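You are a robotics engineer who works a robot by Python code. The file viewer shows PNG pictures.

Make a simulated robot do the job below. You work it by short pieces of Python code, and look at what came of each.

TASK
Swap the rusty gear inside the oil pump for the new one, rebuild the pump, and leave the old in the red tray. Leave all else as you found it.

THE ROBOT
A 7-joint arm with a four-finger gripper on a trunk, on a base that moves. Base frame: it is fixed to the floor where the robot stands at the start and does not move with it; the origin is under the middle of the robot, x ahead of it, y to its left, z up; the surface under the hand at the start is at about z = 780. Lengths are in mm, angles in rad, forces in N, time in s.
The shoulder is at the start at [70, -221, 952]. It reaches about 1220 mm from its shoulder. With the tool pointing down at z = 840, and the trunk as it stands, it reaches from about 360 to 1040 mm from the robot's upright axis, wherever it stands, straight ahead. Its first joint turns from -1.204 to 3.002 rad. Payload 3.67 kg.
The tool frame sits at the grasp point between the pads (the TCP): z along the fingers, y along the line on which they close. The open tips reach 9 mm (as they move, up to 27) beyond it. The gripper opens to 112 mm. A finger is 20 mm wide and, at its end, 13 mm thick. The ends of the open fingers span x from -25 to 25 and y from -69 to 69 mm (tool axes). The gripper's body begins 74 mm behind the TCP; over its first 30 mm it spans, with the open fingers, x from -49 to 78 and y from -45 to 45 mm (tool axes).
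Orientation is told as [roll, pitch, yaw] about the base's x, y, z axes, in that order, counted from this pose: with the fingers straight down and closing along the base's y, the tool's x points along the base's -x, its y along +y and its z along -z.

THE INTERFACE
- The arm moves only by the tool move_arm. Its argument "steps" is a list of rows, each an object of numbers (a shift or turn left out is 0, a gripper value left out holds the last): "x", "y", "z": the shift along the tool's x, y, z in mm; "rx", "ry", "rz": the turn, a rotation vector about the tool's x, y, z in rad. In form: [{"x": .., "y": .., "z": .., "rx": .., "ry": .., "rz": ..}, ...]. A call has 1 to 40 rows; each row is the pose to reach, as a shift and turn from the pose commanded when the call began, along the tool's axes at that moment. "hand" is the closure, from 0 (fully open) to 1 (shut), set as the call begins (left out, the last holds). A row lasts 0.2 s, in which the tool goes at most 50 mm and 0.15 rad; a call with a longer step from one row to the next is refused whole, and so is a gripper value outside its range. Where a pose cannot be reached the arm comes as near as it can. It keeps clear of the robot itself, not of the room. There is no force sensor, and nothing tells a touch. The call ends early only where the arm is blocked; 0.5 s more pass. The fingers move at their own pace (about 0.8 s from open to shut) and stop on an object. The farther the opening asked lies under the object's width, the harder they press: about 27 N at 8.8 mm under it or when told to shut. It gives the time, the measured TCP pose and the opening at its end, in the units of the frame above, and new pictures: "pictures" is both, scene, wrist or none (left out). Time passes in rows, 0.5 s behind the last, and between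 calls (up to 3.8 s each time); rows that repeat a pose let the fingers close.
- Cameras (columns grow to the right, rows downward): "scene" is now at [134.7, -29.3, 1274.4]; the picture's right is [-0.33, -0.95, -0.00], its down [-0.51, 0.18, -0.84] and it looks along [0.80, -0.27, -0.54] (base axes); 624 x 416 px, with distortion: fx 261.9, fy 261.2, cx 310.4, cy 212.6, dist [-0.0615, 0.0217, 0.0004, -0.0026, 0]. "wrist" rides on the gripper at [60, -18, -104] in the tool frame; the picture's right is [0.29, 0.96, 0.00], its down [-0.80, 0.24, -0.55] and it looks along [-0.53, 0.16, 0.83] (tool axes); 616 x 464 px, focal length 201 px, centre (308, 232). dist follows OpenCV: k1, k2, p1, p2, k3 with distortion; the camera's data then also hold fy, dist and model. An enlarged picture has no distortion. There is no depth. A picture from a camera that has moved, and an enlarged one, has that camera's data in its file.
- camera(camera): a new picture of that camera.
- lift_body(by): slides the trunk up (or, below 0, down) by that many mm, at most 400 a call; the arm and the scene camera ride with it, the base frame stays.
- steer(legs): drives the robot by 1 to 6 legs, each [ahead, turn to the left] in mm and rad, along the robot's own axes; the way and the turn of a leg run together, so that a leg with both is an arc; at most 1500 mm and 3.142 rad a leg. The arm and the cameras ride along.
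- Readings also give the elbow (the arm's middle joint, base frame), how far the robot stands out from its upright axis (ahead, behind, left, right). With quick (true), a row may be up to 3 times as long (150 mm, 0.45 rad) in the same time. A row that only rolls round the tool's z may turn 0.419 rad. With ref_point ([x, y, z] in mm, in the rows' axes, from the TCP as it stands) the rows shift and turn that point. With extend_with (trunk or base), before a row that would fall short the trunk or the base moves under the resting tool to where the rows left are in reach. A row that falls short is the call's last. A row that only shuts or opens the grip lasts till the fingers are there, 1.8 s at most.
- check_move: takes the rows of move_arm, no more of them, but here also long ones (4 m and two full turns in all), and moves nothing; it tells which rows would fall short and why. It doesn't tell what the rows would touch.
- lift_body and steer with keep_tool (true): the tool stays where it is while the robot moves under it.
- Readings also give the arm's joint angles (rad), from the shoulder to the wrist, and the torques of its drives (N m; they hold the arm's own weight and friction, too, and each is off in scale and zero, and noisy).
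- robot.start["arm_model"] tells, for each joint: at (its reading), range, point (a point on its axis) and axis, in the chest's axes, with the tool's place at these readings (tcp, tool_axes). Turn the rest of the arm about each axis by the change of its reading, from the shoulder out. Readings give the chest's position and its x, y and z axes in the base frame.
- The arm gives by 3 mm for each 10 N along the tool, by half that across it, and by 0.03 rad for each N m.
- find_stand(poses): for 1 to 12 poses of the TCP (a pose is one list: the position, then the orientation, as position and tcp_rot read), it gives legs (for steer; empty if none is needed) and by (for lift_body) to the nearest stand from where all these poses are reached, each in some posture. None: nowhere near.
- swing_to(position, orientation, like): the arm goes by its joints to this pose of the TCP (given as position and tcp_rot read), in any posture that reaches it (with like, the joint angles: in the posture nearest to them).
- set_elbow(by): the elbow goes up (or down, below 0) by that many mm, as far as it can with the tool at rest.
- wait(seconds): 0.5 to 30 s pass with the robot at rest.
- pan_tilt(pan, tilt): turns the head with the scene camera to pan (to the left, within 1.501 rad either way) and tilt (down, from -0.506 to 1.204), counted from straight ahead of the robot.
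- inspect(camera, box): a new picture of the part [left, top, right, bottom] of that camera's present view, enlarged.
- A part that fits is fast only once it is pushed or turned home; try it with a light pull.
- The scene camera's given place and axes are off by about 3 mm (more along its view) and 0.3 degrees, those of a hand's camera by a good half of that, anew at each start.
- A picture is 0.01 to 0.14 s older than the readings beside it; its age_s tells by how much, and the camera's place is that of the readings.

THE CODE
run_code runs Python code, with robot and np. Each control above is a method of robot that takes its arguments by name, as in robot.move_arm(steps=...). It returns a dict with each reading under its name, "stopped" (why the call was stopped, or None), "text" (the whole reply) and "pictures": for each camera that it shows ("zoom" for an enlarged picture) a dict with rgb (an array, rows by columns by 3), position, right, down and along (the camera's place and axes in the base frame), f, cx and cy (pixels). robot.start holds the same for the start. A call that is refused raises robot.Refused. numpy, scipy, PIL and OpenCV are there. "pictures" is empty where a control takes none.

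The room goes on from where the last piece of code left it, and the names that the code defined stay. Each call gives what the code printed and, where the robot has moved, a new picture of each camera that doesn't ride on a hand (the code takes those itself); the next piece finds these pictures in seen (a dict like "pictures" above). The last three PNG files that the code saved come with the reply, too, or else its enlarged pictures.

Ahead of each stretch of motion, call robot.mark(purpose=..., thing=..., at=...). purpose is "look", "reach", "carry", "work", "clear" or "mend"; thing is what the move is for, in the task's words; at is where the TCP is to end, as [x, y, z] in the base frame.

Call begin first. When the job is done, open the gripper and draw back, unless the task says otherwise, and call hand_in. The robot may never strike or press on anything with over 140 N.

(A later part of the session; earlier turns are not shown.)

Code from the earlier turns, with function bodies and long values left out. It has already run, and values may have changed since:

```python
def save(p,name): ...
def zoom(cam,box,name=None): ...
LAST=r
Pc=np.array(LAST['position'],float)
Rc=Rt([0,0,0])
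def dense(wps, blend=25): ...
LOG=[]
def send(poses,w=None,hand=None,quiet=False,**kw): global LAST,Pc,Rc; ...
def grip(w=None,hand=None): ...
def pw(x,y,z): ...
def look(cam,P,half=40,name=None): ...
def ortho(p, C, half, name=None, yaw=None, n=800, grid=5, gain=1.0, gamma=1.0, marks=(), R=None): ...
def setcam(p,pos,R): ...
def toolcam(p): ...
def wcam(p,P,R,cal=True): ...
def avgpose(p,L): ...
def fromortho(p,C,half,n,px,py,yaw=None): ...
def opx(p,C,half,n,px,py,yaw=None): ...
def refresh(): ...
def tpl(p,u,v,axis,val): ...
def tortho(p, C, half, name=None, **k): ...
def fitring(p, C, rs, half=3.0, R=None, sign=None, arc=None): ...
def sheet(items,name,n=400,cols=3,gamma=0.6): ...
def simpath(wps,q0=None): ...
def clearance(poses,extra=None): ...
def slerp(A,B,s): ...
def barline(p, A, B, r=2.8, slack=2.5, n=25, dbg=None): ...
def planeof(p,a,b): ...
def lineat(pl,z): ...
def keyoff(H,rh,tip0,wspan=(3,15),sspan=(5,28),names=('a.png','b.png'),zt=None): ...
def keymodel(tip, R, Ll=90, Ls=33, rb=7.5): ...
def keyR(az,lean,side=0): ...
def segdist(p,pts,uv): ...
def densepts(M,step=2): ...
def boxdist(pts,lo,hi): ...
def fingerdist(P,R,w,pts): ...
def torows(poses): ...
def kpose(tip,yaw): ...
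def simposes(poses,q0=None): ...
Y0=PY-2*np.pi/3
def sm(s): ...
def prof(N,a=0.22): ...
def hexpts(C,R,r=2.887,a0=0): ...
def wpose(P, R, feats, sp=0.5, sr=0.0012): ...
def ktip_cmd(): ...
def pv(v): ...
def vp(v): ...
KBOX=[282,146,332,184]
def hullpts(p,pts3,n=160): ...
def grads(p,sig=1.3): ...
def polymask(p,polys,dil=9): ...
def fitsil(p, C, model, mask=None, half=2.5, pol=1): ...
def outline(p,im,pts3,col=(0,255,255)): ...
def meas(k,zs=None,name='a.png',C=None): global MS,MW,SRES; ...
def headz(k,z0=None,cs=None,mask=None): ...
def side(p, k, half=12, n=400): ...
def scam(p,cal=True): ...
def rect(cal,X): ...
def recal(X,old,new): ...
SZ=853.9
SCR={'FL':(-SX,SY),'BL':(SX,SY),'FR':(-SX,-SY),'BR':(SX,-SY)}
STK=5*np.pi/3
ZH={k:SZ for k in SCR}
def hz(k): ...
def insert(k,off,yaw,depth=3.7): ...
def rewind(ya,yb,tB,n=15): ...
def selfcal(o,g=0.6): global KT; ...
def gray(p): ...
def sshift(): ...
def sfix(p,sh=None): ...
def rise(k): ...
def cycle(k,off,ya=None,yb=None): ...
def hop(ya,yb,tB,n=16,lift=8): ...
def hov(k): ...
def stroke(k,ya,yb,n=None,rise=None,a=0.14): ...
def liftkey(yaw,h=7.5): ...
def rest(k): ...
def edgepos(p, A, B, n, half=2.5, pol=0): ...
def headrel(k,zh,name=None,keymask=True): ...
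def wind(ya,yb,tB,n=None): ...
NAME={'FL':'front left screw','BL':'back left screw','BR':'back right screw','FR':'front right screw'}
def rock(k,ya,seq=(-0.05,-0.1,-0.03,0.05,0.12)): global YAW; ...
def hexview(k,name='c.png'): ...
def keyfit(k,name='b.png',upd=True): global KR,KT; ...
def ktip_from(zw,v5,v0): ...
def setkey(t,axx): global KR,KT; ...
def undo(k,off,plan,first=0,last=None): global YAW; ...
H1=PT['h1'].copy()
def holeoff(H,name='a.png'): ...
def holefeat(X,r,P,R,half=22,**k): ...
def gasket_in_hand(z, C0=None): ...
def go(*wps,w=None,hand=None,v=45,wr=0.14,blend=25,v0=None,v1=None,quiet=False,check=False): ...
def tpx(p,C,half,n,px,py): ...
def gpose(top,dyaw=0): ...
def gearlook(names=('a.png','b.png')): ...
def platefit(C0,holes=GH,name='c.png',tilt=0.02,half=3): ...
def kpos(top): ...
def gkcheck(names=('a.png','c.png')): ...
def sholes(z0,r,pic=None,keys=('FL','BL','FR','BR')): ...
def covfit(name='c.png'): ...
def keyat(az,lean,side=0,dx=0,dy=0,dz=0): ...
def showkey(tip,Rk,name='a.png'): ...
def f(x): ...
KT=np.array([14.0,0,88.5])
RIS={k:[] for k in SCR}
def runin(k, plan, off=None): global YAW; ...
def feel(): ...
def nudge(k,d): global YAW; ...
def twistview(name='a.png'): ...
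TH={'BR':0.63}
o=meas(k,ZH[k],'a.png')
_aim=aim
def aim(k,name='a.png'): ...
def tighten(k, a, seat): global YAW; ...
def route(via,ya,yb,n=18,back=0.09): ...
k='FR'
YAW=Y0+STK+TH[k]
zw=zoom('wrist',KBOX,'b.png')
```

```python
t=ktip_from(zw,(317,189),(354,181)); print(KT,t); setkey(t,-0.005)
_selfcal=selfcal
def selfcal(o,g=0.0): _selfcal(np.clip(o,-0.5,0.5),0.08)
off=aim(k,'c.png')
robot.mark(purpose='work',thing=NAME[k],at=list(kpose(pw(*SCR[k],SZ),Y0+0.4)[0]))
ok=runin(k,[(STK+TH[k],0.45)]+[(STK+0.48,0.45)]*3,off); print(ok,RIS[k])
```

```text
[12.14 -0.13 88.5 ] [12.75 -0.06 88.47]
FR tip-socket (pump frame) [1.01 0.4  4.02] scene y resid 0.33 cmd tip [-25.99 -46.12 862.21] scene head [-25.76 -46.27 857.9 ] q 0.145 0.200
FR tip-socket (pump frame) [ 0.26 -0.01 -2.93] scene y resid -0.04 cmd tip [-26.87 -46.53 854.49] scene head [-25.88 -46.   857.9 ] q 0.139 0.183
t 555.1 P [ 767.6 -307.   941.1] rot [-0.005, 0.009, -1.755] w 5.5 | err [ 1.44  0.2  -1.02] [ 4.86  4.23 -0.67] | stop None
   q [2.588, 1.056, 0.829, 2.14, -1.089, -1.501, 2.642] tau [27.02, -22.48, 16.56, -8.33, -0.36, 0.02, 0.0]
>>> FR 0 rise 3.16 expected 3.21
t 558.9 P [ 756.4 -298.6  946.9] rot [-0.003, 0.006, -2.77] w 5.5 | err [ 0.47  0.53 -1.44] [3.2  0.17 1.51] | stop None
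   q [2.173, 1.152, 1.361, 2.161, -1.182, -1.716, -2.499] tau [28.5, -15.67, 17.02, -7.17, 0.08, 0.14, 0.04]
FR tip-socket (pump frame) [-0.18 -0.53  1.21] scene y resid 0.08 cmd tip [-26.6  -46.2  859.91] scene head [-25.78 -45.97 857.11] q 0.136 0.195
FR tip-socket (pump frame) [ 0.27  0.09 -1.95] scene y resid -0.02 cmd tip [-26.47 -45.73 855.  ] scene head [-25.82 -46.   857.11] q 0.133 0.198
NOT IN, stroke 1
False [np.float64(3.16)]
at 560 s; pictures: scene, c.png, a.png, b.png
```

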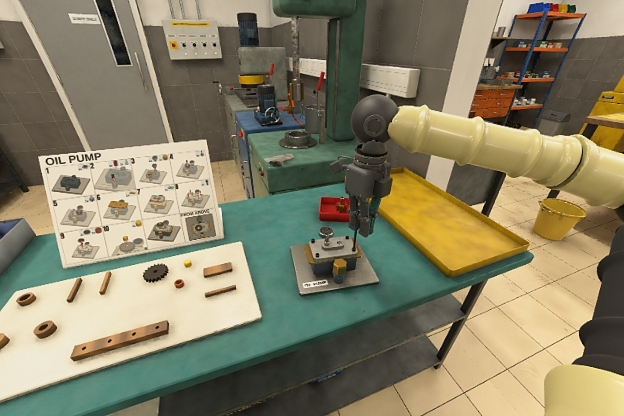

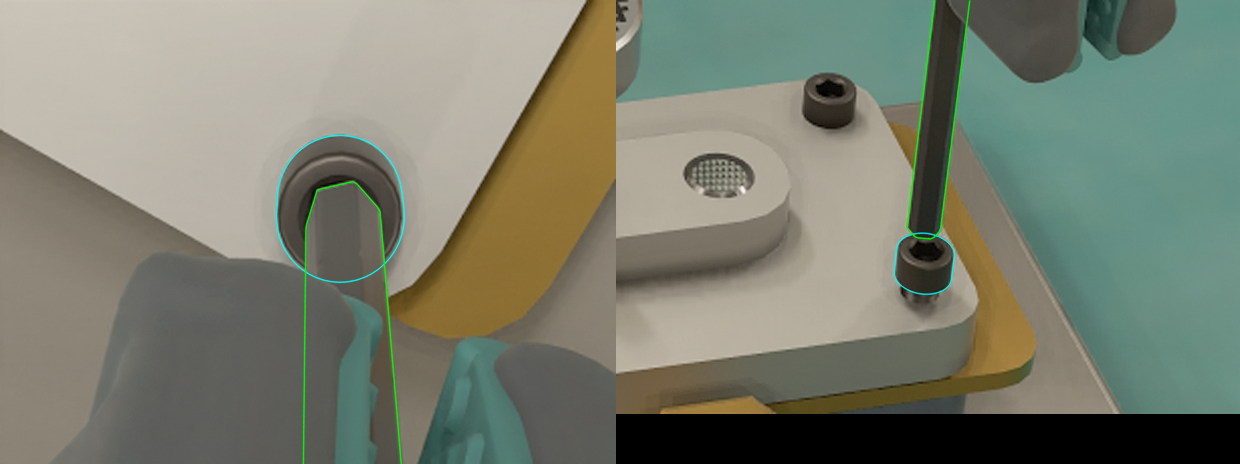

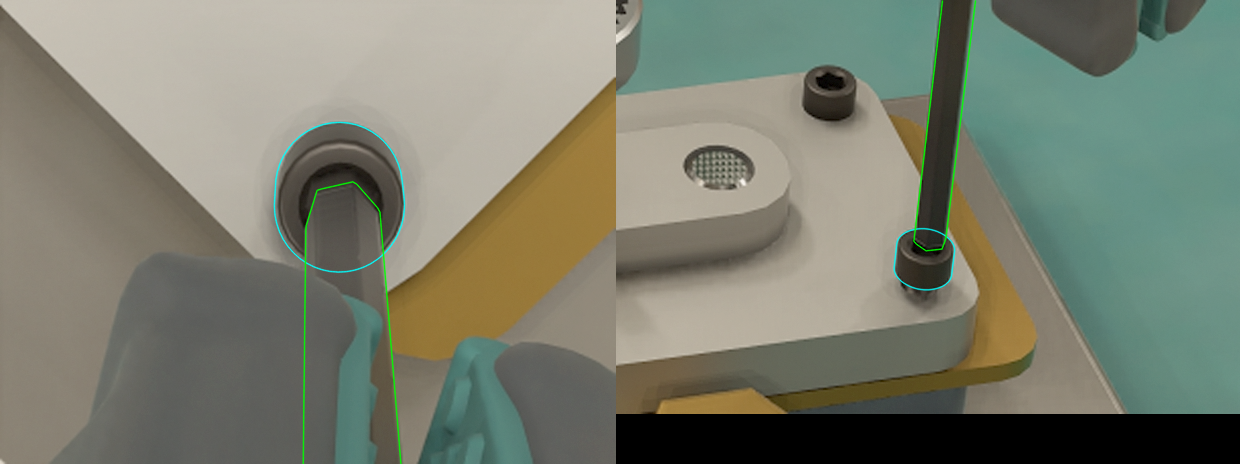

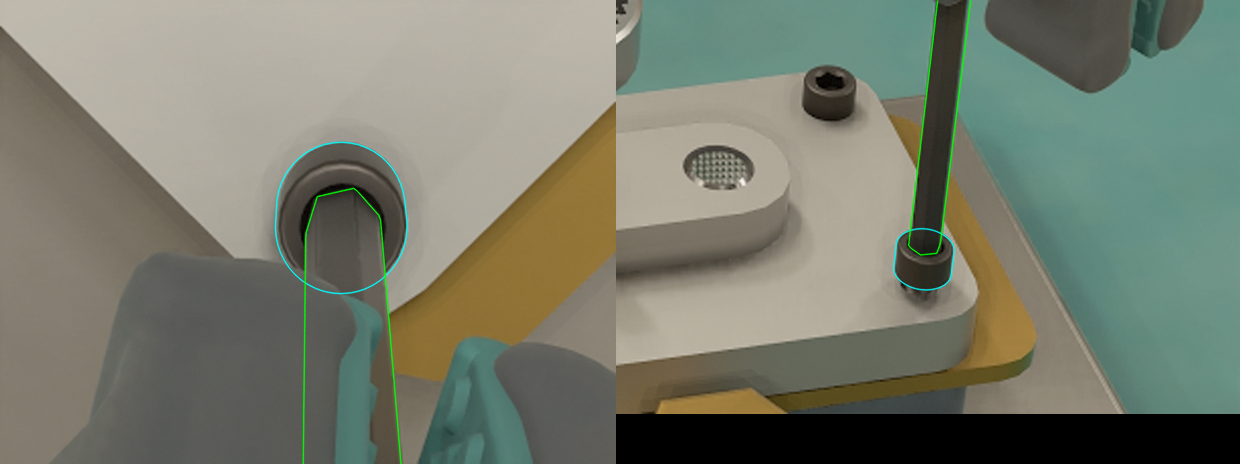

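```python
def insert(k,off,yaw,depth=3.3):
    t0=ktip_cmd()-np.r_[off[:2],0]; h=0.5*(off[2]+t0[2]-ZH[k]-0.6); tot=t0[2]-(ZH[k]-depth)
    zs=[-min(max(h-1.2,0),1.5)]
    while zs[-1]>-tot+1e-6: zs.append(max(zs[-1]-(0.9 if zs[-1]>-h-1 else 1.4),-tot))
    send([kpose(t0+[0,0,dz],yaw) for dz in zs],quiet=True)
    return meas(k,ZH[k],'b.png')
t0=ktip_cmd(); send([kpose(t0+[0,0,-1.2],YAW)],quiet=True); o=meas(k,ZH[k],'b.png')
if o[2]<-2.2:
    stroke(k,YAW,Y0+0.45); YAW=Y0+0.45; ZH[k]-=STK/2/np.pi; r=rise(k); RIS[k].append(round(r,2)); print('rise',r,ZH[k]-SZ)
    if abs(r-(ZH[k]-SZ))<0.35:
        ok=runin(k,[(STK+0.48,0.45)]*2); print(ok,RIS[k])
```

```text
FR tip-socket (pump frame) [ 0.12  0.11 -4.38] scene y resid -0.02 cmd tip [-26.47 -45.73 853.8 ] scene head [-25.78 -45.97 857.11] q 0.130 0.198
t 566.2 P [ 766.3 -307.1  940.8] rot [0.0, 0.011, -1.75] w 5.5 | err [ 0.14  0.1  -0.6 ] [ 5.91 -1.04  4.3 ] | stop None
   q [2.571, 1.066, 0.852, 2.142, -1.098, -1.51, 2.646] tau [26.59, -21.24, 16.07, -7.9, -0.23, 0.01, -0.17]
rise 2.249654065022355 2.3763051679680984
t 570.0 P [ 756.1 -300.2  947.8] rot [0.004, 0.0, -2.771] w 5.5 | err [ 0.17 -1.07  0.29] [-5.5   3.23  0.48] | stop None
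   q [2.168, 1.15, 1.365, 2.162, -1.183, -1.721, -2.498] tau [28.36, -15.36, 16.78, -7.19, -0.09, 0.17, 0.01]
FR tip-socket (pump frame) [-0.27 -0.14  1.73] scene y resid 0.07 cmd tip [-26.6  -46.2  859.08] scene head [-25.86 -46.   856.28] q 0.144 0.203
FR tip-socket (pump frame) [ 0.18 -0.31 -3.63] scene y resid 0.32 cmd tip [-26.38 -46.11 852.98] scene head [-25.87 -46.21 856.28] q 0.134 0.204
t 576.8 P [ 767.2 -306.   938.7] rot [-0.002, 0.008, -1.75] w 5.5 | err [ 1.01  1.21 -1.87] [3.32 1.47 4.31] | stop None
   q [2.566, 1.063, 0.857, 2.14, -1.1, -1.513, 2.649] tau [26.36, -22.2, 15.81, -7.9, -0.03, 0.43, -0.02]
>>> FR 0 rise 1.54 expected 1.54
t 580.7 P [ 755.9 -298.9  947. ] rot [-0.001, 0.006, -2.777] w 5.5 | err [-0.04  0.25  0.32] [ 1.34 -0.56 -5.5 ] | stop None
   q [2.15, 1.152, 1.389, 2.161, -1.185, -1.728, -2.491] tau [28.02, -14.9, 17.02, -6.51, -0.14, 0.18, -0.07]
FR tip-socket (pump frame) [ 0.19 -0.02  2.66] scene y resid -0.00 cmd tip [-26.6  -46.2  858.24] scene head [-25.56 -46.   855.44] q 0.147 0.210
FR tip-socket (pump frame) [-0.3  -0.22 -4.32] scene y resid 0.45 cmd tip [-26.79 -46.18 852.14] scene head [-25.86 -46.16 855.44] q 0.135 0.212
t 587.8 P [ 766.4 -307.4  939.4] rot [0.001, 0.006, -1.749] w 5.5 | err [ 0.21 -0.16 -0.34] [ 0.81 -1.12  5.29] | stop None
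   q [2.548, 1.073, 0.878, 2.143, -1.11, -1.524, 2.653] tau [26.97, -20.69, 16.81, -7.89, -0.19, 0.0, -0.02]
>>> FR 1 rise 0.66 expected 0.71
True [np.float64(3.16), np.float64(2.25), np.float64(1.54), np.float64(0.66)]
at 588 s; pictures: scene, a.png, b.png
```

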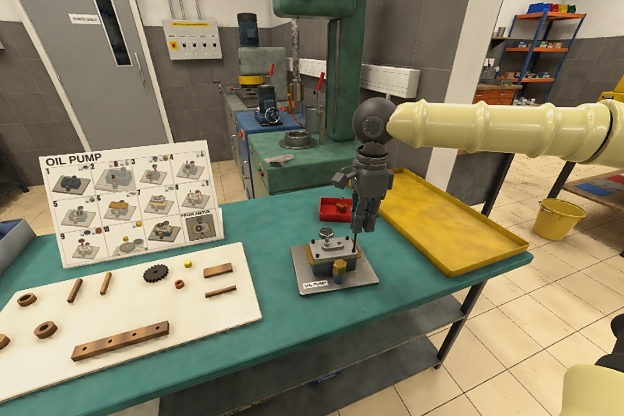

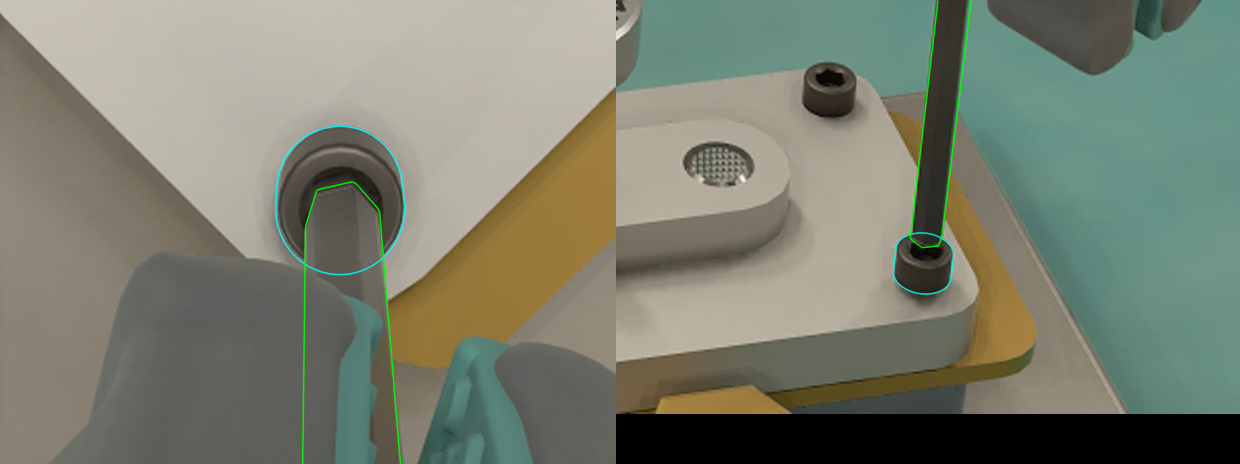

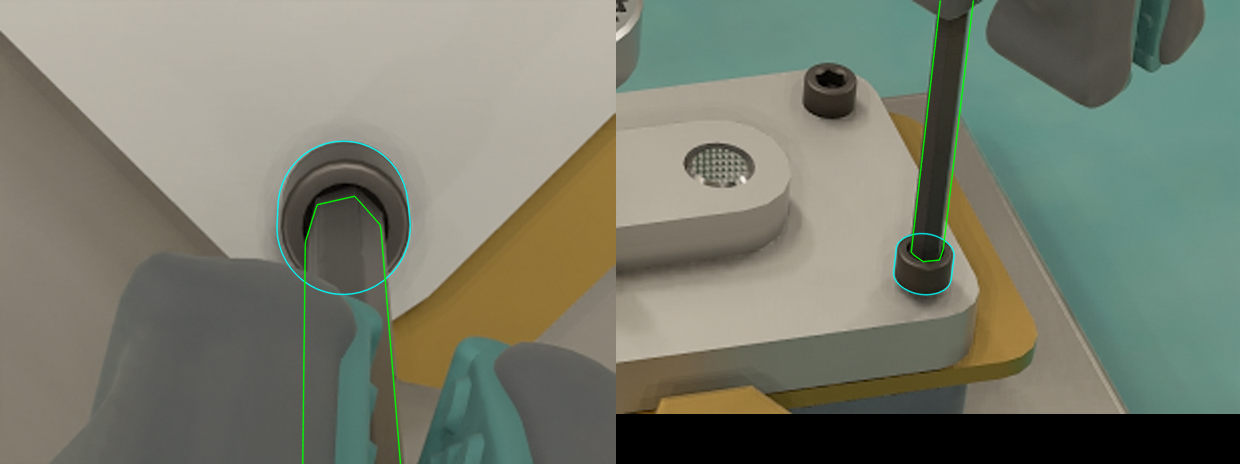

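```python
def tighten(k,a,seat):
    global YAW
    ya=Y0+a; rewind(YAW,ya,hov(k),n=15); YAW=ya; off=aim(k); o=insert(k,off,ya)
    if o[2]>-2.0: print('NOT IN'); return False
    selfcal(o,0.25); yb=Y0+seat-0.5; stroke(k,ya,yb,n=int(np.ceil((ya-yb)/0.19)),a=0.2); YAW=yb; ZH[k]=SZ-0.05
    tq,e,w=feel(); print('after stroke',tq,e,w,'rise',rise(k))
    for i in range(4):
        if tq>0.44 or w>5.8 or YAW-Y0<0.1: break
        d=float(np.clip((0.49-tq)/0.6,0.1,0.4)); tq,e,w=nudge(k,-min(d,YAW-Y0))
    print('rise',rise(k)); return tq>0.42
print(tighten(k,STK+0.48,1.256))
```

```text
t 591.7 P [ 755.9 -298.6  944.1] rot [-0.002, 0.001, -2.772] w 5.5 | err [-0.01  0.57 -1.74] [ 0.46  4.47 -0.5 ] | stop None
   q [2.149, 1.152, 1.384, 2.162, -1.187, -1.723, -2.494] tau [28.91, -15.25, 16.66, -6.71, -0.1, 0.37, 0.05]
FR tip-socket (pump frame) [0.38 1.17 1.09] scene y resid 0.39 cmd tip [-26.6  -46.2  857.41] scene head [-25.8  -45.97 854.61] q 0.157 0.223
FR tip-socket (pump frame) [-0.39 -0.4  -3.61] scene y resid 0.64 cmd tip [-27.02 -47.15 851.31] scene head [-25.78 -46.13 854.61] q 0.158 0.228
t 599.2 P [ 770.2 -307.5  938.8] rot [-0.001, 0.008, -1.442] w 5.5 | err [-0.03 -0.13 -0.15] [2.85 1.41 6.3 ] | stop None
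   q [2.489, 1.086, 0.944, 2.133, -1.124, -1.552, 2.354] tau [27.19, -20.19, 17.11, -8.51, -0.66, 0.19, 0.13]
after stroke 0.13 0.006301744154008166 5.5 rise 0.07586170610989029
  yaw-Y0 0.356 tau7 0.53 yaw err 0.0123 w 5.5 perr [-0.58  0.51 -0.75]
rise 0.10738158968467815
True
at 600 s; pictures: scene, a.png, b.png
```

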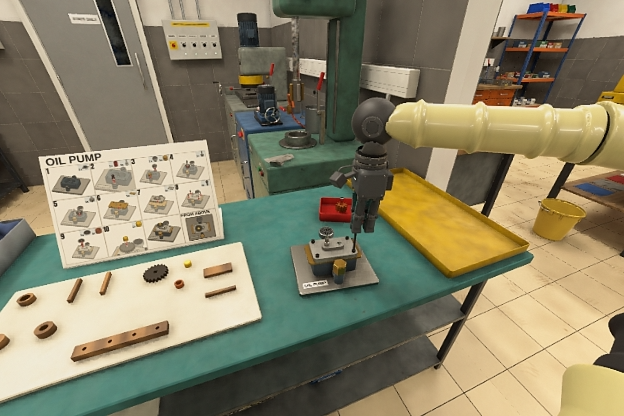

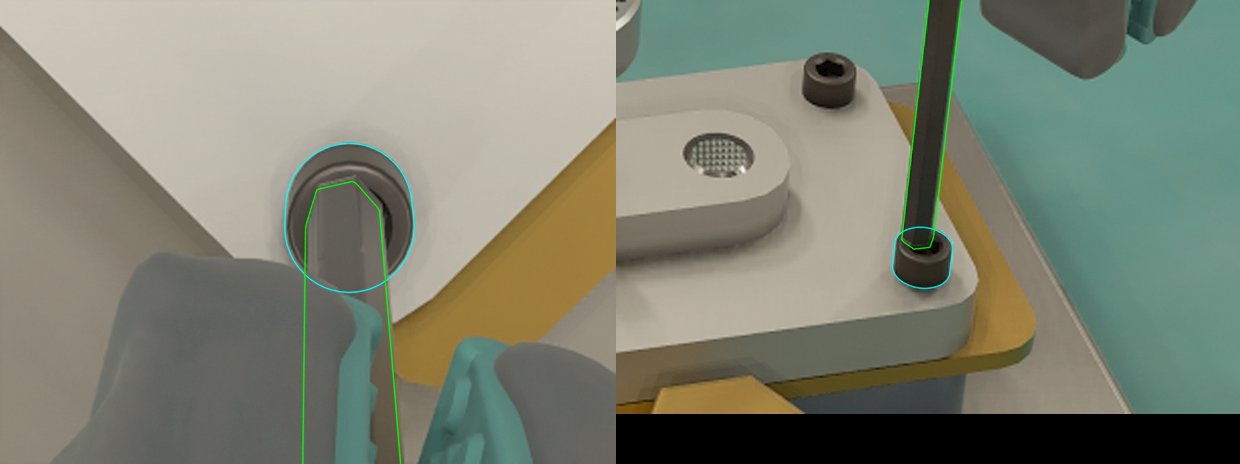

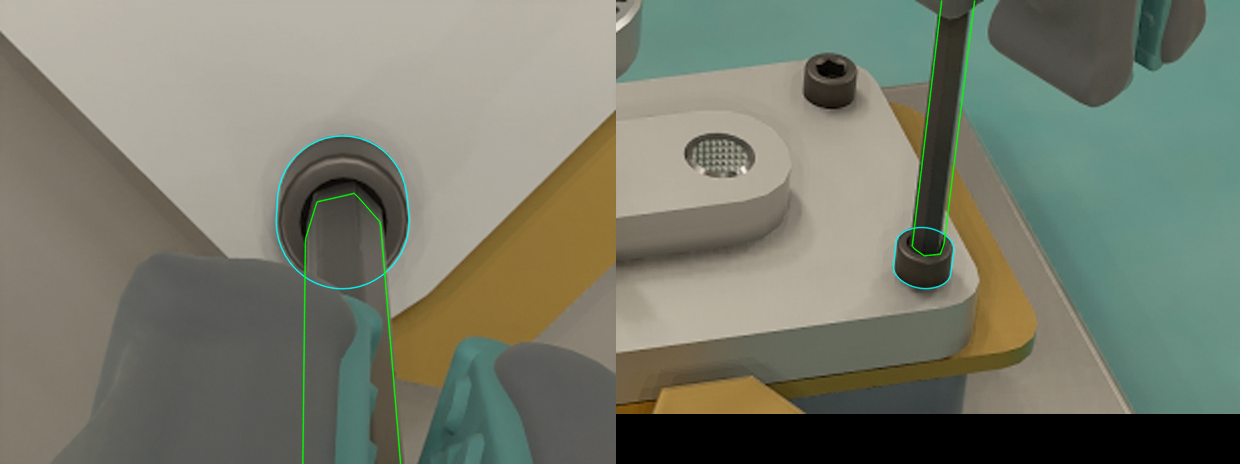

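```python
k='BL'; TH[k]=0.57; ZH[k]=SZ+4.0
robot.mark(purpose='reach',thing=NAME[k],at=list(kpose(hov(k),Y0+STK+TH[k])[0]))
route([pw(-22,-42,869),pw(21,-2,871),pw(25.4,42,869),hov(k)+[0,0,1.5]],YAW,Y0+STK+TH[k],n=18); YAW=Y0+STK+TH[k]
hexview(k); off=aim(k); zw=zoom('wrist',KBOX,'b.png')
```

```text
q7 end -2.5014138090458413 ikerr 6.386771442997394e-05
t 605.1 P [ 820.6 -215.9  950.6] rot [-0.001, 0.005, -2.679] w 5.5 | err [ 1.02 -0.31 -0.03] [0.94 0.47 2.5 ] | stop None
   q [2.019, 0.946, 1.489, 2.032, -1.211, -1.703, -2.505] tau [36.36, -9.16, 18.54, -5.74, -0.17, 0.18, 0.08]
BL tip-socket (pump frame) [0.21 0.01 4.27] scene y resid -0.20 cmd tip [ 25.4  45.8 862.2] scene head [ 26.37  46.11 857.9 ] q 0.166 0.188
at 605 s; pictures: scene, c.png, a.png, b.png
```

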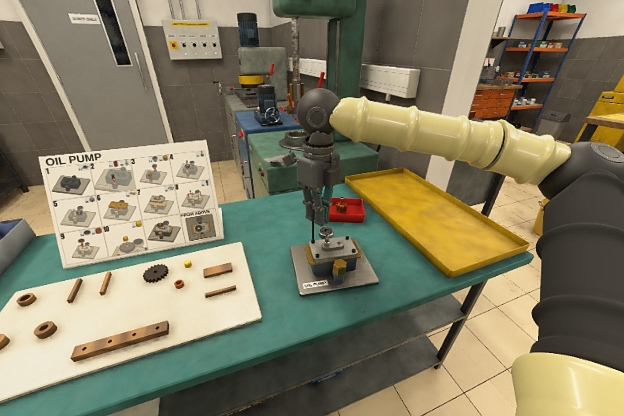

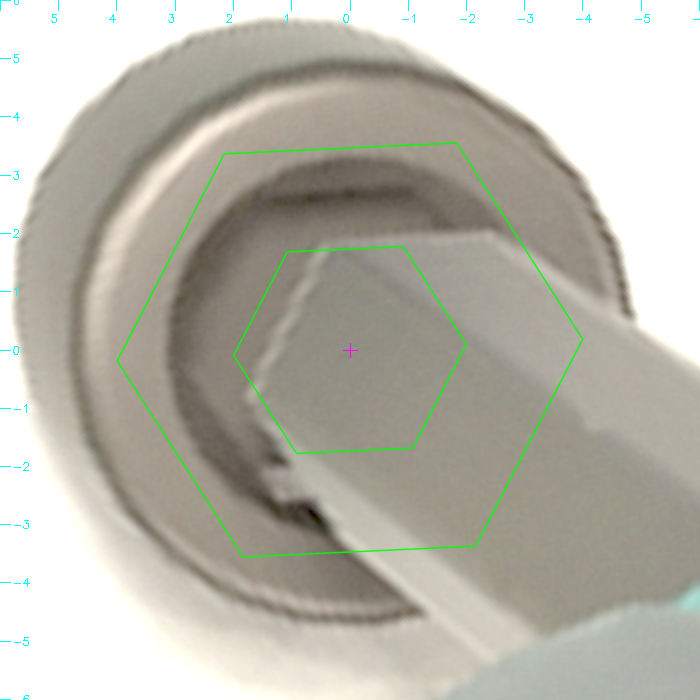

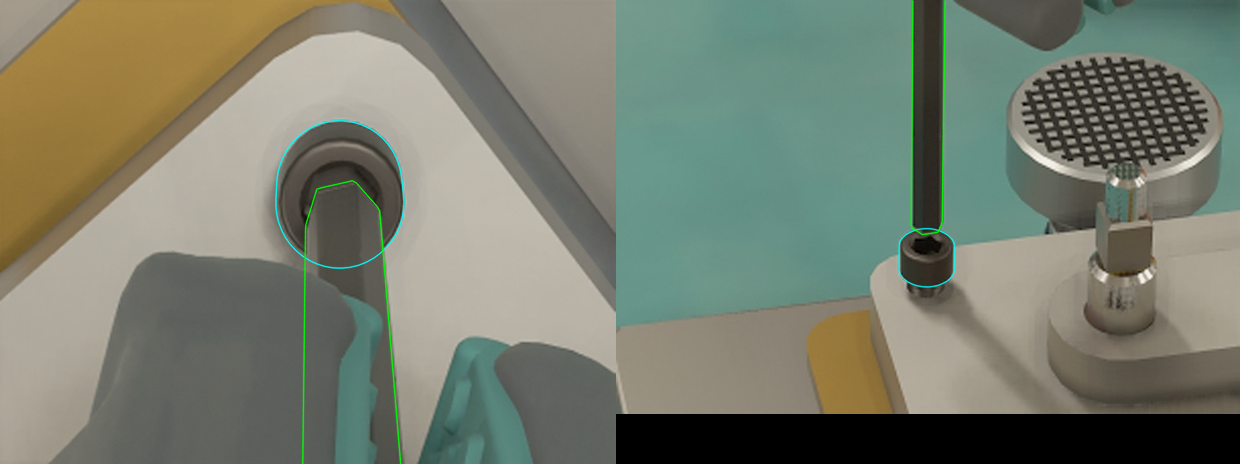

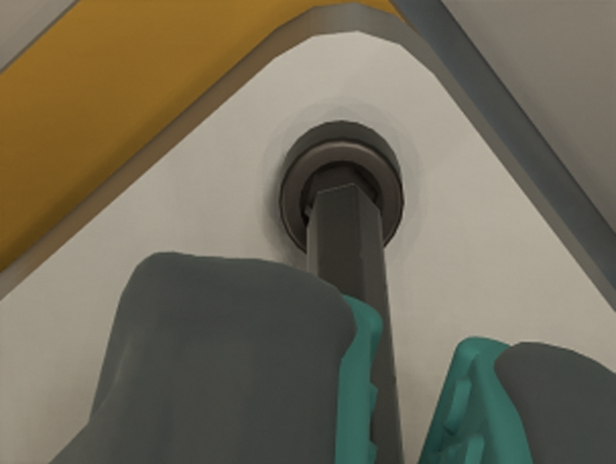

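```python
t=ktip_from(zw,(318,191),(355,183)); print(KT,t); setkey(t,-0.006)
off=aim(k,'c.png'); TH[k]=0.585
robot.mark(purpose='work',thing=NAME[k],at=list(kpose(pw(*SCR[k],SZ),Y0+0.7)[0]))
ok=runin(k,[(STK+TH[k],0.45)]+[(STK+0.48,0.45)]*3,off); print(ok,RIS[k])
if ok: print(tighten(k,STK+0.48,1.636))
```

```text
[12.81 -0.12 88.5 ] [12.63  0.05 88.49]
BL tip-socket (pump frame) [ 0.16 -0.21  4.26] scene y resid -0.01 cmd tip [ 25.35  45.57 862.2 ] scene head [ 26.32  46.14 857.9 ] q 0.166 0.189
BL tip-socket (pump frame) [ 0.11  0.11 -3.11] scene y resid -0.20 cmd tip [ 25.19  45.78 854.6 ] scene head [ 26.28  46.02 857.9 ] q 0.166 0.189
t 612.1 P [ 829.5 -221.4  942.1] rot [-0.001, 0.007, -1.754] w 5.5 | err [ 0.25  1.07 -0.07] [1.18 0.86 0.3 ] | stop None
   q [2.494, 0.817, 0.86, 2.014, -1.018, -1.372, 2.674] tau [34.12, -14.42, 16.21, -10.57, -0.56, -0.11, 0.05]
>>> BL 0 rise 3.22 expected 3.15
t 616.0 P [ 819.5 -213.6  948.4] rot [0.003, 0.005, -2.773] w 5.5 | err [0.38 0.71 0.13] [-3.11 -0.13 -1.52] | stop None
   q [2.012, 0.946, 1.496, 2.035, -1.218, -1.703, -2.407] tau [36.82, -9.5, 18.57, -6.19, -0.13, 0.0, -0.04]
BL tip-socket (pump frame) [ 0.35 -0.53  2.9 ] scene y resid -0.19 cmd tip [ 25.4   45.8  859.85] scene head [ 26.29  46.26 857.05] q 0.171 0.189
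BL tip-socket (pump frame) [ 0.07 -0.18 -3.4 ] scene y resid 0.23 cmd tip [ 25.22  46.37 853.75] scene head [ 26.32  45.9  857.05] q 0.157 0.184
t 623.0 P [ 830.3 -222.8  941. ] rot [-0.002, 0.01, -1.749] w 5.5 | err [ 1.03 -0.33 -0.33] [4.3  1.3  5.31] | stop None
   q [2.477, 0.827, 0.88, 2.016, -1.03, -1.381, 2.679] tau [32.02, -14.56, 16.39, -8.59, 0.14, 0.06, -0.13]
>>> BL 1 rise 2.24 expected 2.32
t 626.9 P [ 821.2 -214.   945.7] rot [0.001, 0.007, -2.771] w 5.5 | err [ 2.08  0.33 -1.74] [-0.52 -1.27  0.49] | stop None
   q [1.998, 0.944, 1.51, 2.035, -1.223, -1.707, -2.403] tau [36.1, -8.88, 17.55, -6.36, -0.17, 0.17, -0.03]
BL tip-socket (pump frame) [0.66 1.04 2.21] scene y resid -0.09 cmd tip [ 25.4   45.8  859.02] scene head [ 26.11  46.05 856.22] q 0.172 0.204
BL tip-socket (pump frame) [-0.31 -0.48 -3.47] scene y resid 0.64 cmd tip [ 24.96  45.1  852.92] scene head [ 26.25  45.93 856.22] q 0.161 0.200
t 633.7 P [ 830.4 -222.1  940.6] rot [0.002, 0.008, -1.751] w 5.5 | err [1.12 0.42 0.1 ] [ 1.62 -2.27  3.28] | stop None
   q [2.466, 0.834, 0.895, 2.016, -1.038, -1.389, 2.686] tau [32.28, -14.79, 15.9, -8.74, -0.11, 0.15, -0.04]
>>> BL 2 rise 1.52 expected 1.48
t 637.5 P [ 820.2 -216.3  946.2] rot [0.001, 0.009, -2.773] w 5.5 | err [ 1.11 -1.94 -0.4 ] [ 0.2  -3.14 -1.51] | stop None
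   q [1.991, 0.949, 1.517, 2.039, -1.227, -1.71, -2.405] tau [36.34, -9.31, 17.66, -5.53, 0.12, 0.17, 0.05]
BL tip-socket (pump frame) [ 0.42 -0.43  2.7 ] scene y resid -0.59 cmd tip [ 25.4   45.8  858.18] scene head [ 26.38  45.75 855.38] q 0.176 0.213
BL tip-socket (pump frame) [ 0.65  0.47 -3.25] scene y resid -0.43 cmd tip [ 25.37  46.49 852.08] scene head [ 26.32  45.9  855.38] q 0.162 0.211
t 644.3 P [ 829.8 -223.3  938.7] rot [-0.002, 0.012, -1.751] w 5.5 | err [ 0.52 -0.83 -0.97] [6.27 0.94 3.31] | stop None
   q [2.443, 0.846, 0.922, 2.016, -1.049, -1.405, 2.693] tau [32.33, -14.69, 15.66, -8.56, 0.0, -0.1, -0.06]
>>> BL 3 rise 0.75 expected 0.65
True [np.float64(3.22), np.float64(2.24), np.float64(1.52), np.float64(0.75)]
t 648.1 P [ 818.9 -213.5  944.4] rot [-0.001, 0.003, -2.773] w 5.5 | err [-0.23  0.83 -1.37] [-0.1   3.18 -1.5 ] | stop None
   q [1.977, 0.946, 1.527, 2.039, -1.23, -1.714, -2.402] tau [35.84, -8.17, 18.63, -5.81, -0.02, 0.18, 0.04]
BL tip-socket (pump frame) [-0.01  0.51  1.86] scene y resid 0.28 cmd tip [ 25.4   45.8  857.35] scene head [ 26.35  45.82 854.55] q 0.181 0.228
BL tip-socket (pump frame) [-0.17  0.02 -3.42] scene y resid 0.11 cmd tip [ 25.25  45.19 851.25] scene head [ 26.2   46.19 854.55] q 0.182 0.229
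t 655.0 P [ 838.8 -219.7  938.4] rot [-0.005, 0.003, -1.057] w 5.5 | err [ 0.79  1.4  -0.54] [-5.08  2.96 11.32] | stop None
   q [2.346, 0.867, 1.038, 1.993, -1.094, -1.475, 2.028] tau [35.94, -13.08, 18.36, -9.22, -0.16, 0.31, 0.31]
after stroke 0.31 0.011317596831163344 5.5 rise 0.29904319526769996
  yaw-Y0 0.836 tau7 0.38 yaw err 0.0113 w 5.5 perr [-0.02 -0.26  0.26]
  yaw-Y0 0.653 tau7 0.44 yaw err 0.0166 w 5.5 perr [-0.42  0.9  -1.74]
  yaw-Y0 0.553 tau7 0.41 yaw err 0.0116 w 5.5 perr [-0.51 -0.34 -0.34]
  yaw-Y0 0.419 tau7 0.52 yaw err 0.0110 w 5.5 perr [ 0.03 -0.   -0.34]
rise -0.0036407362764521167
True
at 658 s; pictures: scene, c.png, a.png, b.png
```

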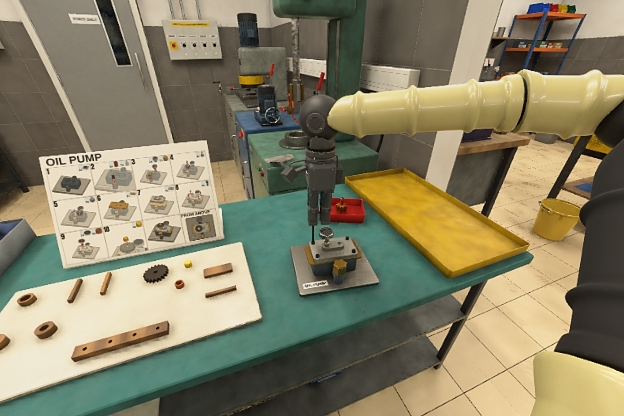

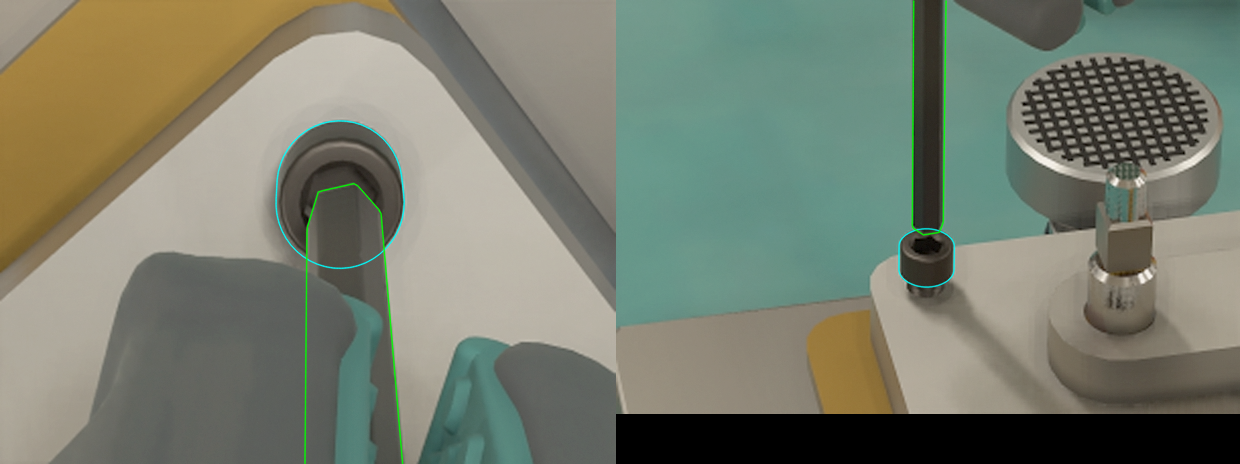

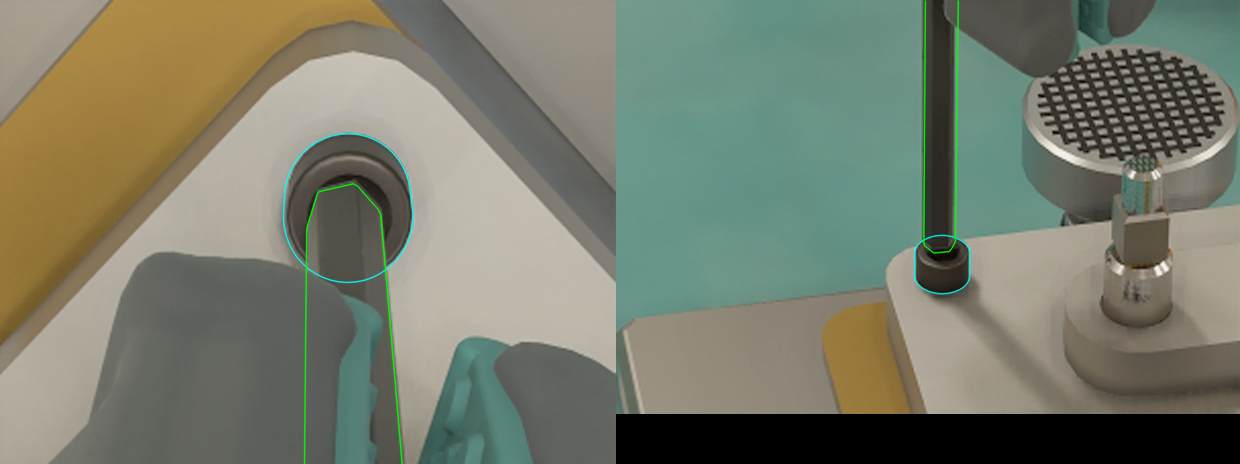

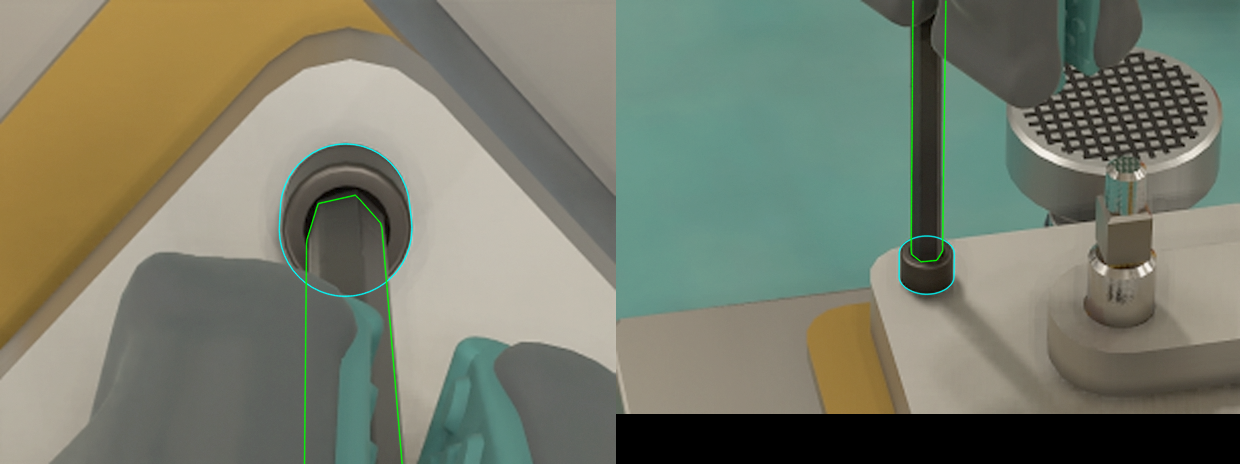

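```python
for r in LOG:
    if 'position' in r and 28<r['t']<56: print(r['t'],r['position'],r['tcp_rot'],r['gripper_width'],r['joint angles'])
for n in ['PSTAND','RS','RK','PK','tipT','AL']: print(n, globals().get(n))
for r in LOG:
    if 'position' in r and 305<r['t']<330: print(r['t'],r['position'],r['tcp_rot'],r['gripper_width'],r['joint angles'])
z=look('scene',[820,25,800],70,'a.png')
```

```text
29.3 [804.3, -234.8, 885.5] [0.0, 0.002, -0.127] 40.1 [2.824, 0.326, 0.19, 2.114, -0.51, -0.826, 0.578]
29.8 [804.1, -235.8, 886.5] [0.001, 0.002, -0.128] 17.8 [2.826, 0.328, 0.19, 2.114, -0.51, -0.829, 0.578]
31.3 [802.9, -234.5, 903.5] [0.001, 0.002, -0.127] 17.1 [2.847, 0.33, 0.195, 2.105, -0.497, -0.859, 0.569]
34.1 [847.6, 125.8, 819.0] [-0.002, 0.0, -0.13] 17.1 [2.56, -0.175, 0.567, 1.806, -0.253, -0.77, 0.878]
34.7 [846.2, 126.2, 817.7] [-0.002, 0.0, -0.128] 32.8 [2.559, -0.176, 0.565, 1.806, -0.253, -0.768, 0.878]
36.9 [831.9, 17.7, 850.9] [0.001, 0.611, 0.052] 32.2 [2.363, 0.073, 0.579, 1.644, -0.178, -1.412, 0.553]
38.0 [833.3, 17.2, 830.4] [0.001, 0.611, 0.052] 32.2 [2.335, 0.072, 0.578, 1.648, -0.194, -1.386, 0.557]
38.8 [833.4, 17.0, 830.3] [0.001, 0.611, 0.052] 6.5 [2.335, 0.072, 0.578, 1.648, -0.194, -1.384, 0.557]
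40.0 [833.5, 18.0, 857.8] [0.001, 0.611, 0.052] 6.5 [2.368, 0.077, 0.585, 1.639, -0.178, -1.424, 0.559]
44.5 [742.1, 134.9, 868.7] [0.002, -0.965, 2.144] 6.5 [1.831, 0.581, 1.358, 1.99, -0.52, -0.841, -1.183]
45.6 [741.0, 133.2, 863.3] [0.002, -0.963, 2.144] 6.5 [1.826, 0.581, 1.351, 1.993, -0.525, -0.836, -1.189]
47.3 [741.4, 133.3, 849.7] [0.002, -0.965, 2.144] 6.5 [1.801, 0.583, 1.349, 1.995, -0.548, -0.827, -1.192]
48.5 [741.0, 134.8, 848.6] [0.002, -0.965, 2.144] 28.0 [1.799, 0.581, 1.347, 1.995, -0.548, -0.826, -1.194]
52.6 [700.0, 141.0, 919.4] [0.008, 0.129, -2.534] 28.0 [2.112, 0.316, 1.47, 2.089, -1.204, -1.34, -2.023]
54.4 [706.8, 143.6, 878.5] [-0.01, 0.138, -2.574] 28.0 [2.073, 0.309, 1.417, 2.114, -1.276, -1.278, -1.96]
54.9 [706.5, 143.9, 877.5] [-0.008, 0.133, -2.574] 5.3 [2.075, 0.307, 1.417, 2.11, -1.269, -1.281, -1.963]
PSTAND (array([740.78, 133.75, 850.15]), array([[ 0.31, -0.84, -0.45],
       [-0.48, -0.55,  0.69],
       [-0.82, -0.  , -0.57]]))
RS [[ 0.31 -0.84 -0.45]
 [-0.48 -0.55  0.69]
 [-0.82 -0.   -0.57]]
RK [[-0.82 -0.05 -0.57]
 [-0.04  1.   -0.03]
 [ 0.57  0.   -0.82]]
PK [833.   17.7 829. ]
tipT [31.3 -0.7 54.4]
AL 0.611
307.7 [758.5, -305.3, 944.0] [-0.008, 0.044, -2.401] 5.3 [2.276, 1.168, 1.239, 2.166, -1.175, -1.648, -2.908]
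308.7 [757.8, -303.9, 951.2] [-0.002, 0.043, -2.403] 5.3 [2.285, 1.164, 1.243, 2.162, -1.166, -1.655, -2.902]
312.1 [712.4, 149.4, 896.6] [0.001, 0.044, -2.538] 5.3 [2.201, 0.258, 1.318, 2.03, -1.075, -1.241, -2.126]
314.0 [714.9, 147.6, 882.7] [-0.001, 0.043, -2.538] 5.3 [2.19, 0.255, 1.3, 2.035, -1.093, -1.222, -2.122]
315.0 [714.0, 148.2, 882.7] [-0.003, 0.045, -2.549] 37.9 [2.192, 0.255, 1.299, 2.037, -1.091, -1.22, -2.112]
319.7 [801.1, -251.2, 924.4] [-0.002, -0.004, 1.447] 37.9 [2.635, 0.824, 0.67, 2.096, -0.995, -1.283, -0.578]
320.9 [801.5, -252.4, 876.6] [-0.002, -0.003, 1.448] 37.9 [2.585, 0.826, 0.639, 2.129, -1.058, -1.211, -0.552]
321.5 [801.2, -252.1, 876.4] [-0.002, -0.004, 1.448] 26.1 [2.585, 0.826, 0.639, 2.129, -1.058, -1.21, -0.55]
323.2 [800.6, -252.7, 885.4] [-0.002, -0.004, 1.448] 26.1 [2.594, 0.829, 0.649, 2.124, -1.047, -1.229, -0.553]
325.5 [803.0, -251.4, 941.6] [-0.002, -0.004, 1.448] 26.1 [2.646, 0.826, 0.686, 2.079, -0.976, -1.311, -0.588]
329.4 [801.0, 239.6, 830.6] [0.0, -0.003, 1.448] 26.1 [2.314, -0.061, 0.984, 1.717, -0.775, -1.004, -0.148]
at 658 s; pictures: a.png
```

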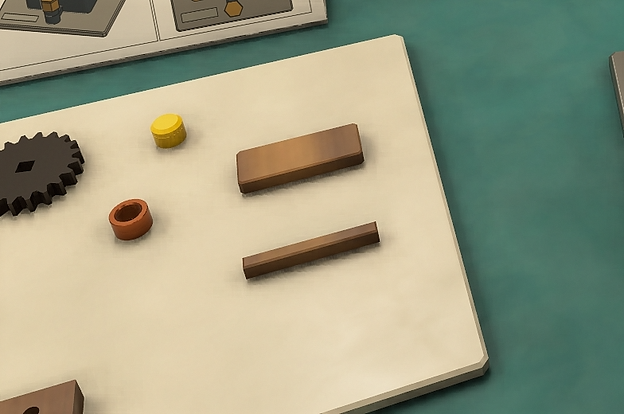

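```python
H1=np.array(H1); YP=3.72
robot.mark(purpose='carry',thing='hex key',at=list(kpose(H1+[0,0,-10.5],YP)[0]))
route([ktip_cmd()+[0,8,22],[745,95,850],H1+[-0.6,-0.3,25],H1+[-0.6,-0.3,5]],YAW,YP,n=21); YAW=YP
off=holeoff(H1)
```

```text
q7 end -1.979169495995378 ikerr 9.269870788391114e-05
t 663.7 P [714.6 150.1 896. ] rot [0.0, 0.008, -2.548] w 5.4 | err [-0.55  0.62 -0.88] [ 1.17 -1.62 -3.41] | stop None
   q [1.78, 0.269, 1.714, 2.005, -1.309, -1.662, -1.972] tau [42.95, 1.84, 18.2, -4.93, -0.22, 0.12, 0.03]
off [0.42 0.37 4.15] scene resid 0.3585065190598584 n [ 0.43 -0.9  -0.01]
at 664 s; pictures: scene, a.png
```

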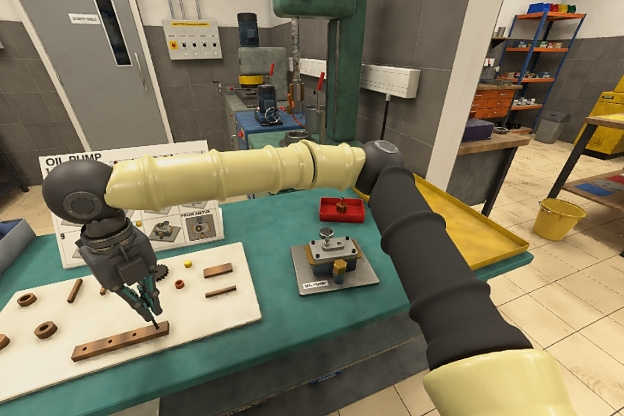

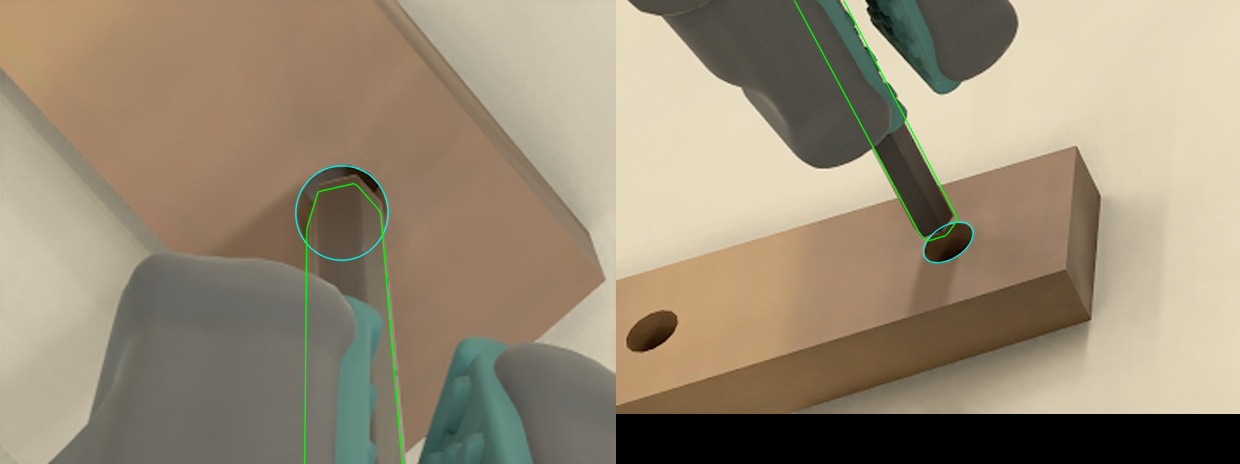

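```python
zw=zoom('wrist',KBOX); t=ktip_from(zw,(319,183.5),(357,175.5)); print(KT,t); setkey(t,0.0)
off=holeoff(H1,'c.png'); t0=ktip_cmd()-0.75*np.r_[off[:2],0]
send([kpose([t0[0],t0[1],z_],YAW) for z_ in (807.3,805.8,804.3,802.5,800,797.3,795,793.6,793.1)])
o=holeoff(H1)
```

```text
[12.63  0.04 88.5 ] [13.2   0.   88.48]
off [0.85 0.76 4.15] scene resid 0.12116305586778253 n [ 0.43 -0.9  -0.01]
t 665.5 P [714.9 149.1 880.9] rot [-0.001, -0.001, -2.545] w 5.4 | err [-0.05 -0.11 -0.7 ] [ 0.27  1.39 -0.42] | stop None
   q [1.772, 0.272, 1.695, 2.011, -1.321, -1.648, -1.979] tau [43.28, 1.16, 19.23, -4.51, -0.06, 0.21, 0.0]
off [ -0.2   -0.3  -10.12] scene resid 1.271102383426559 n [ 0.37 -0.93 -0.07]
at 666 s; pictures: scene, c.png, a.png
```

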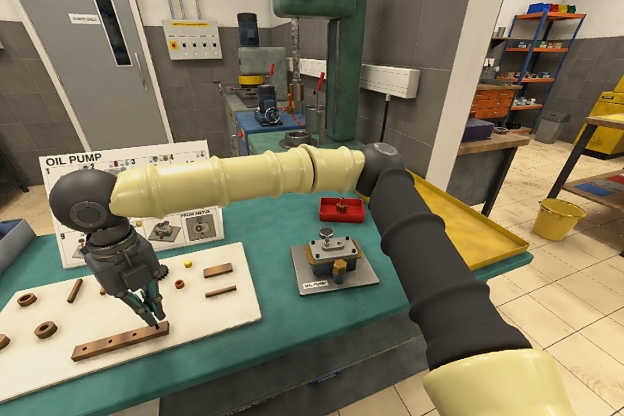

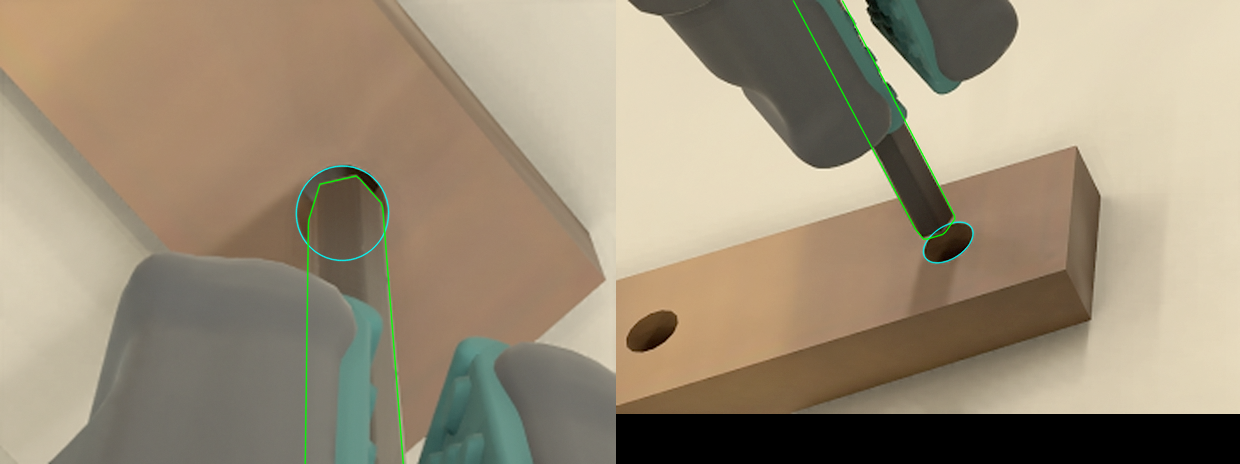

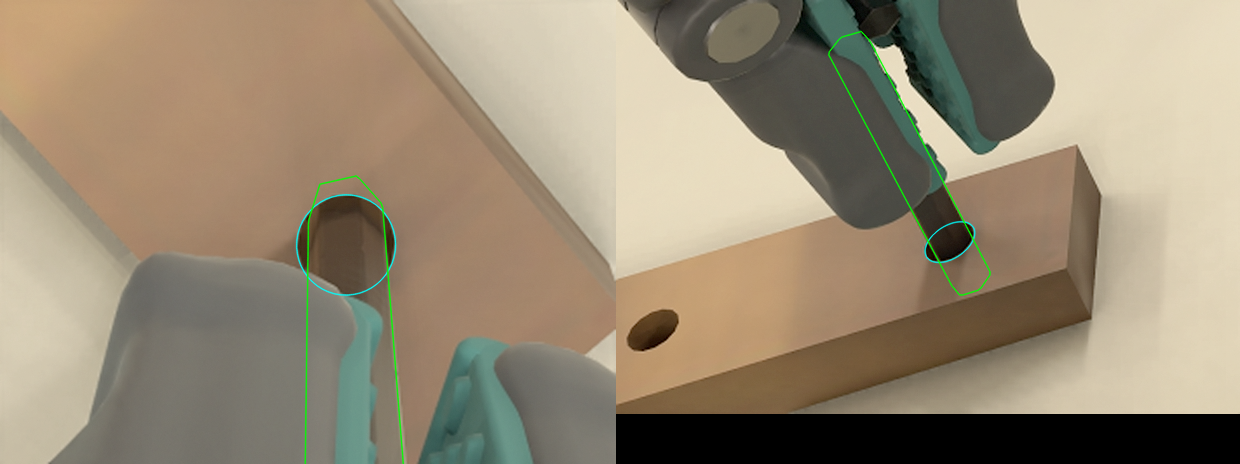

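```python
robot.mark(purpose='clear',thing='hex key',at=list(Pc+[0,0,40]))
grip(w=32)
zw=zoom('wrist',[240,140,390,300]); P,R=avgpose(zw,LAST); cwk=wcam(zw,P,R)
zk=look('scene',np.array(H1)+[-5,-3,42],30); csk=scam(zk)
tip,Rk=keyat(3.72,0.125,0,0,0,0.3); showkey(tip,Rk); save(zw,'b.png')
```

```text
t 666.3 P [715.6 148.6 880.8] rot [-0.001, -0.001, -2.545] w 32.0 | err [ 0.65 -0.61 -0.8 ] [ 0.27  1.39 -0.42] | stop None
   q [1.77, 0.272, 1.693, 2.012, -1.321, -1.646, -1.979] tau [42.91, 0.24, 18.74, -4.46, 0.05, 0.12, 0.01]
at 666 s; pictures: scene, a.png, b.png
```

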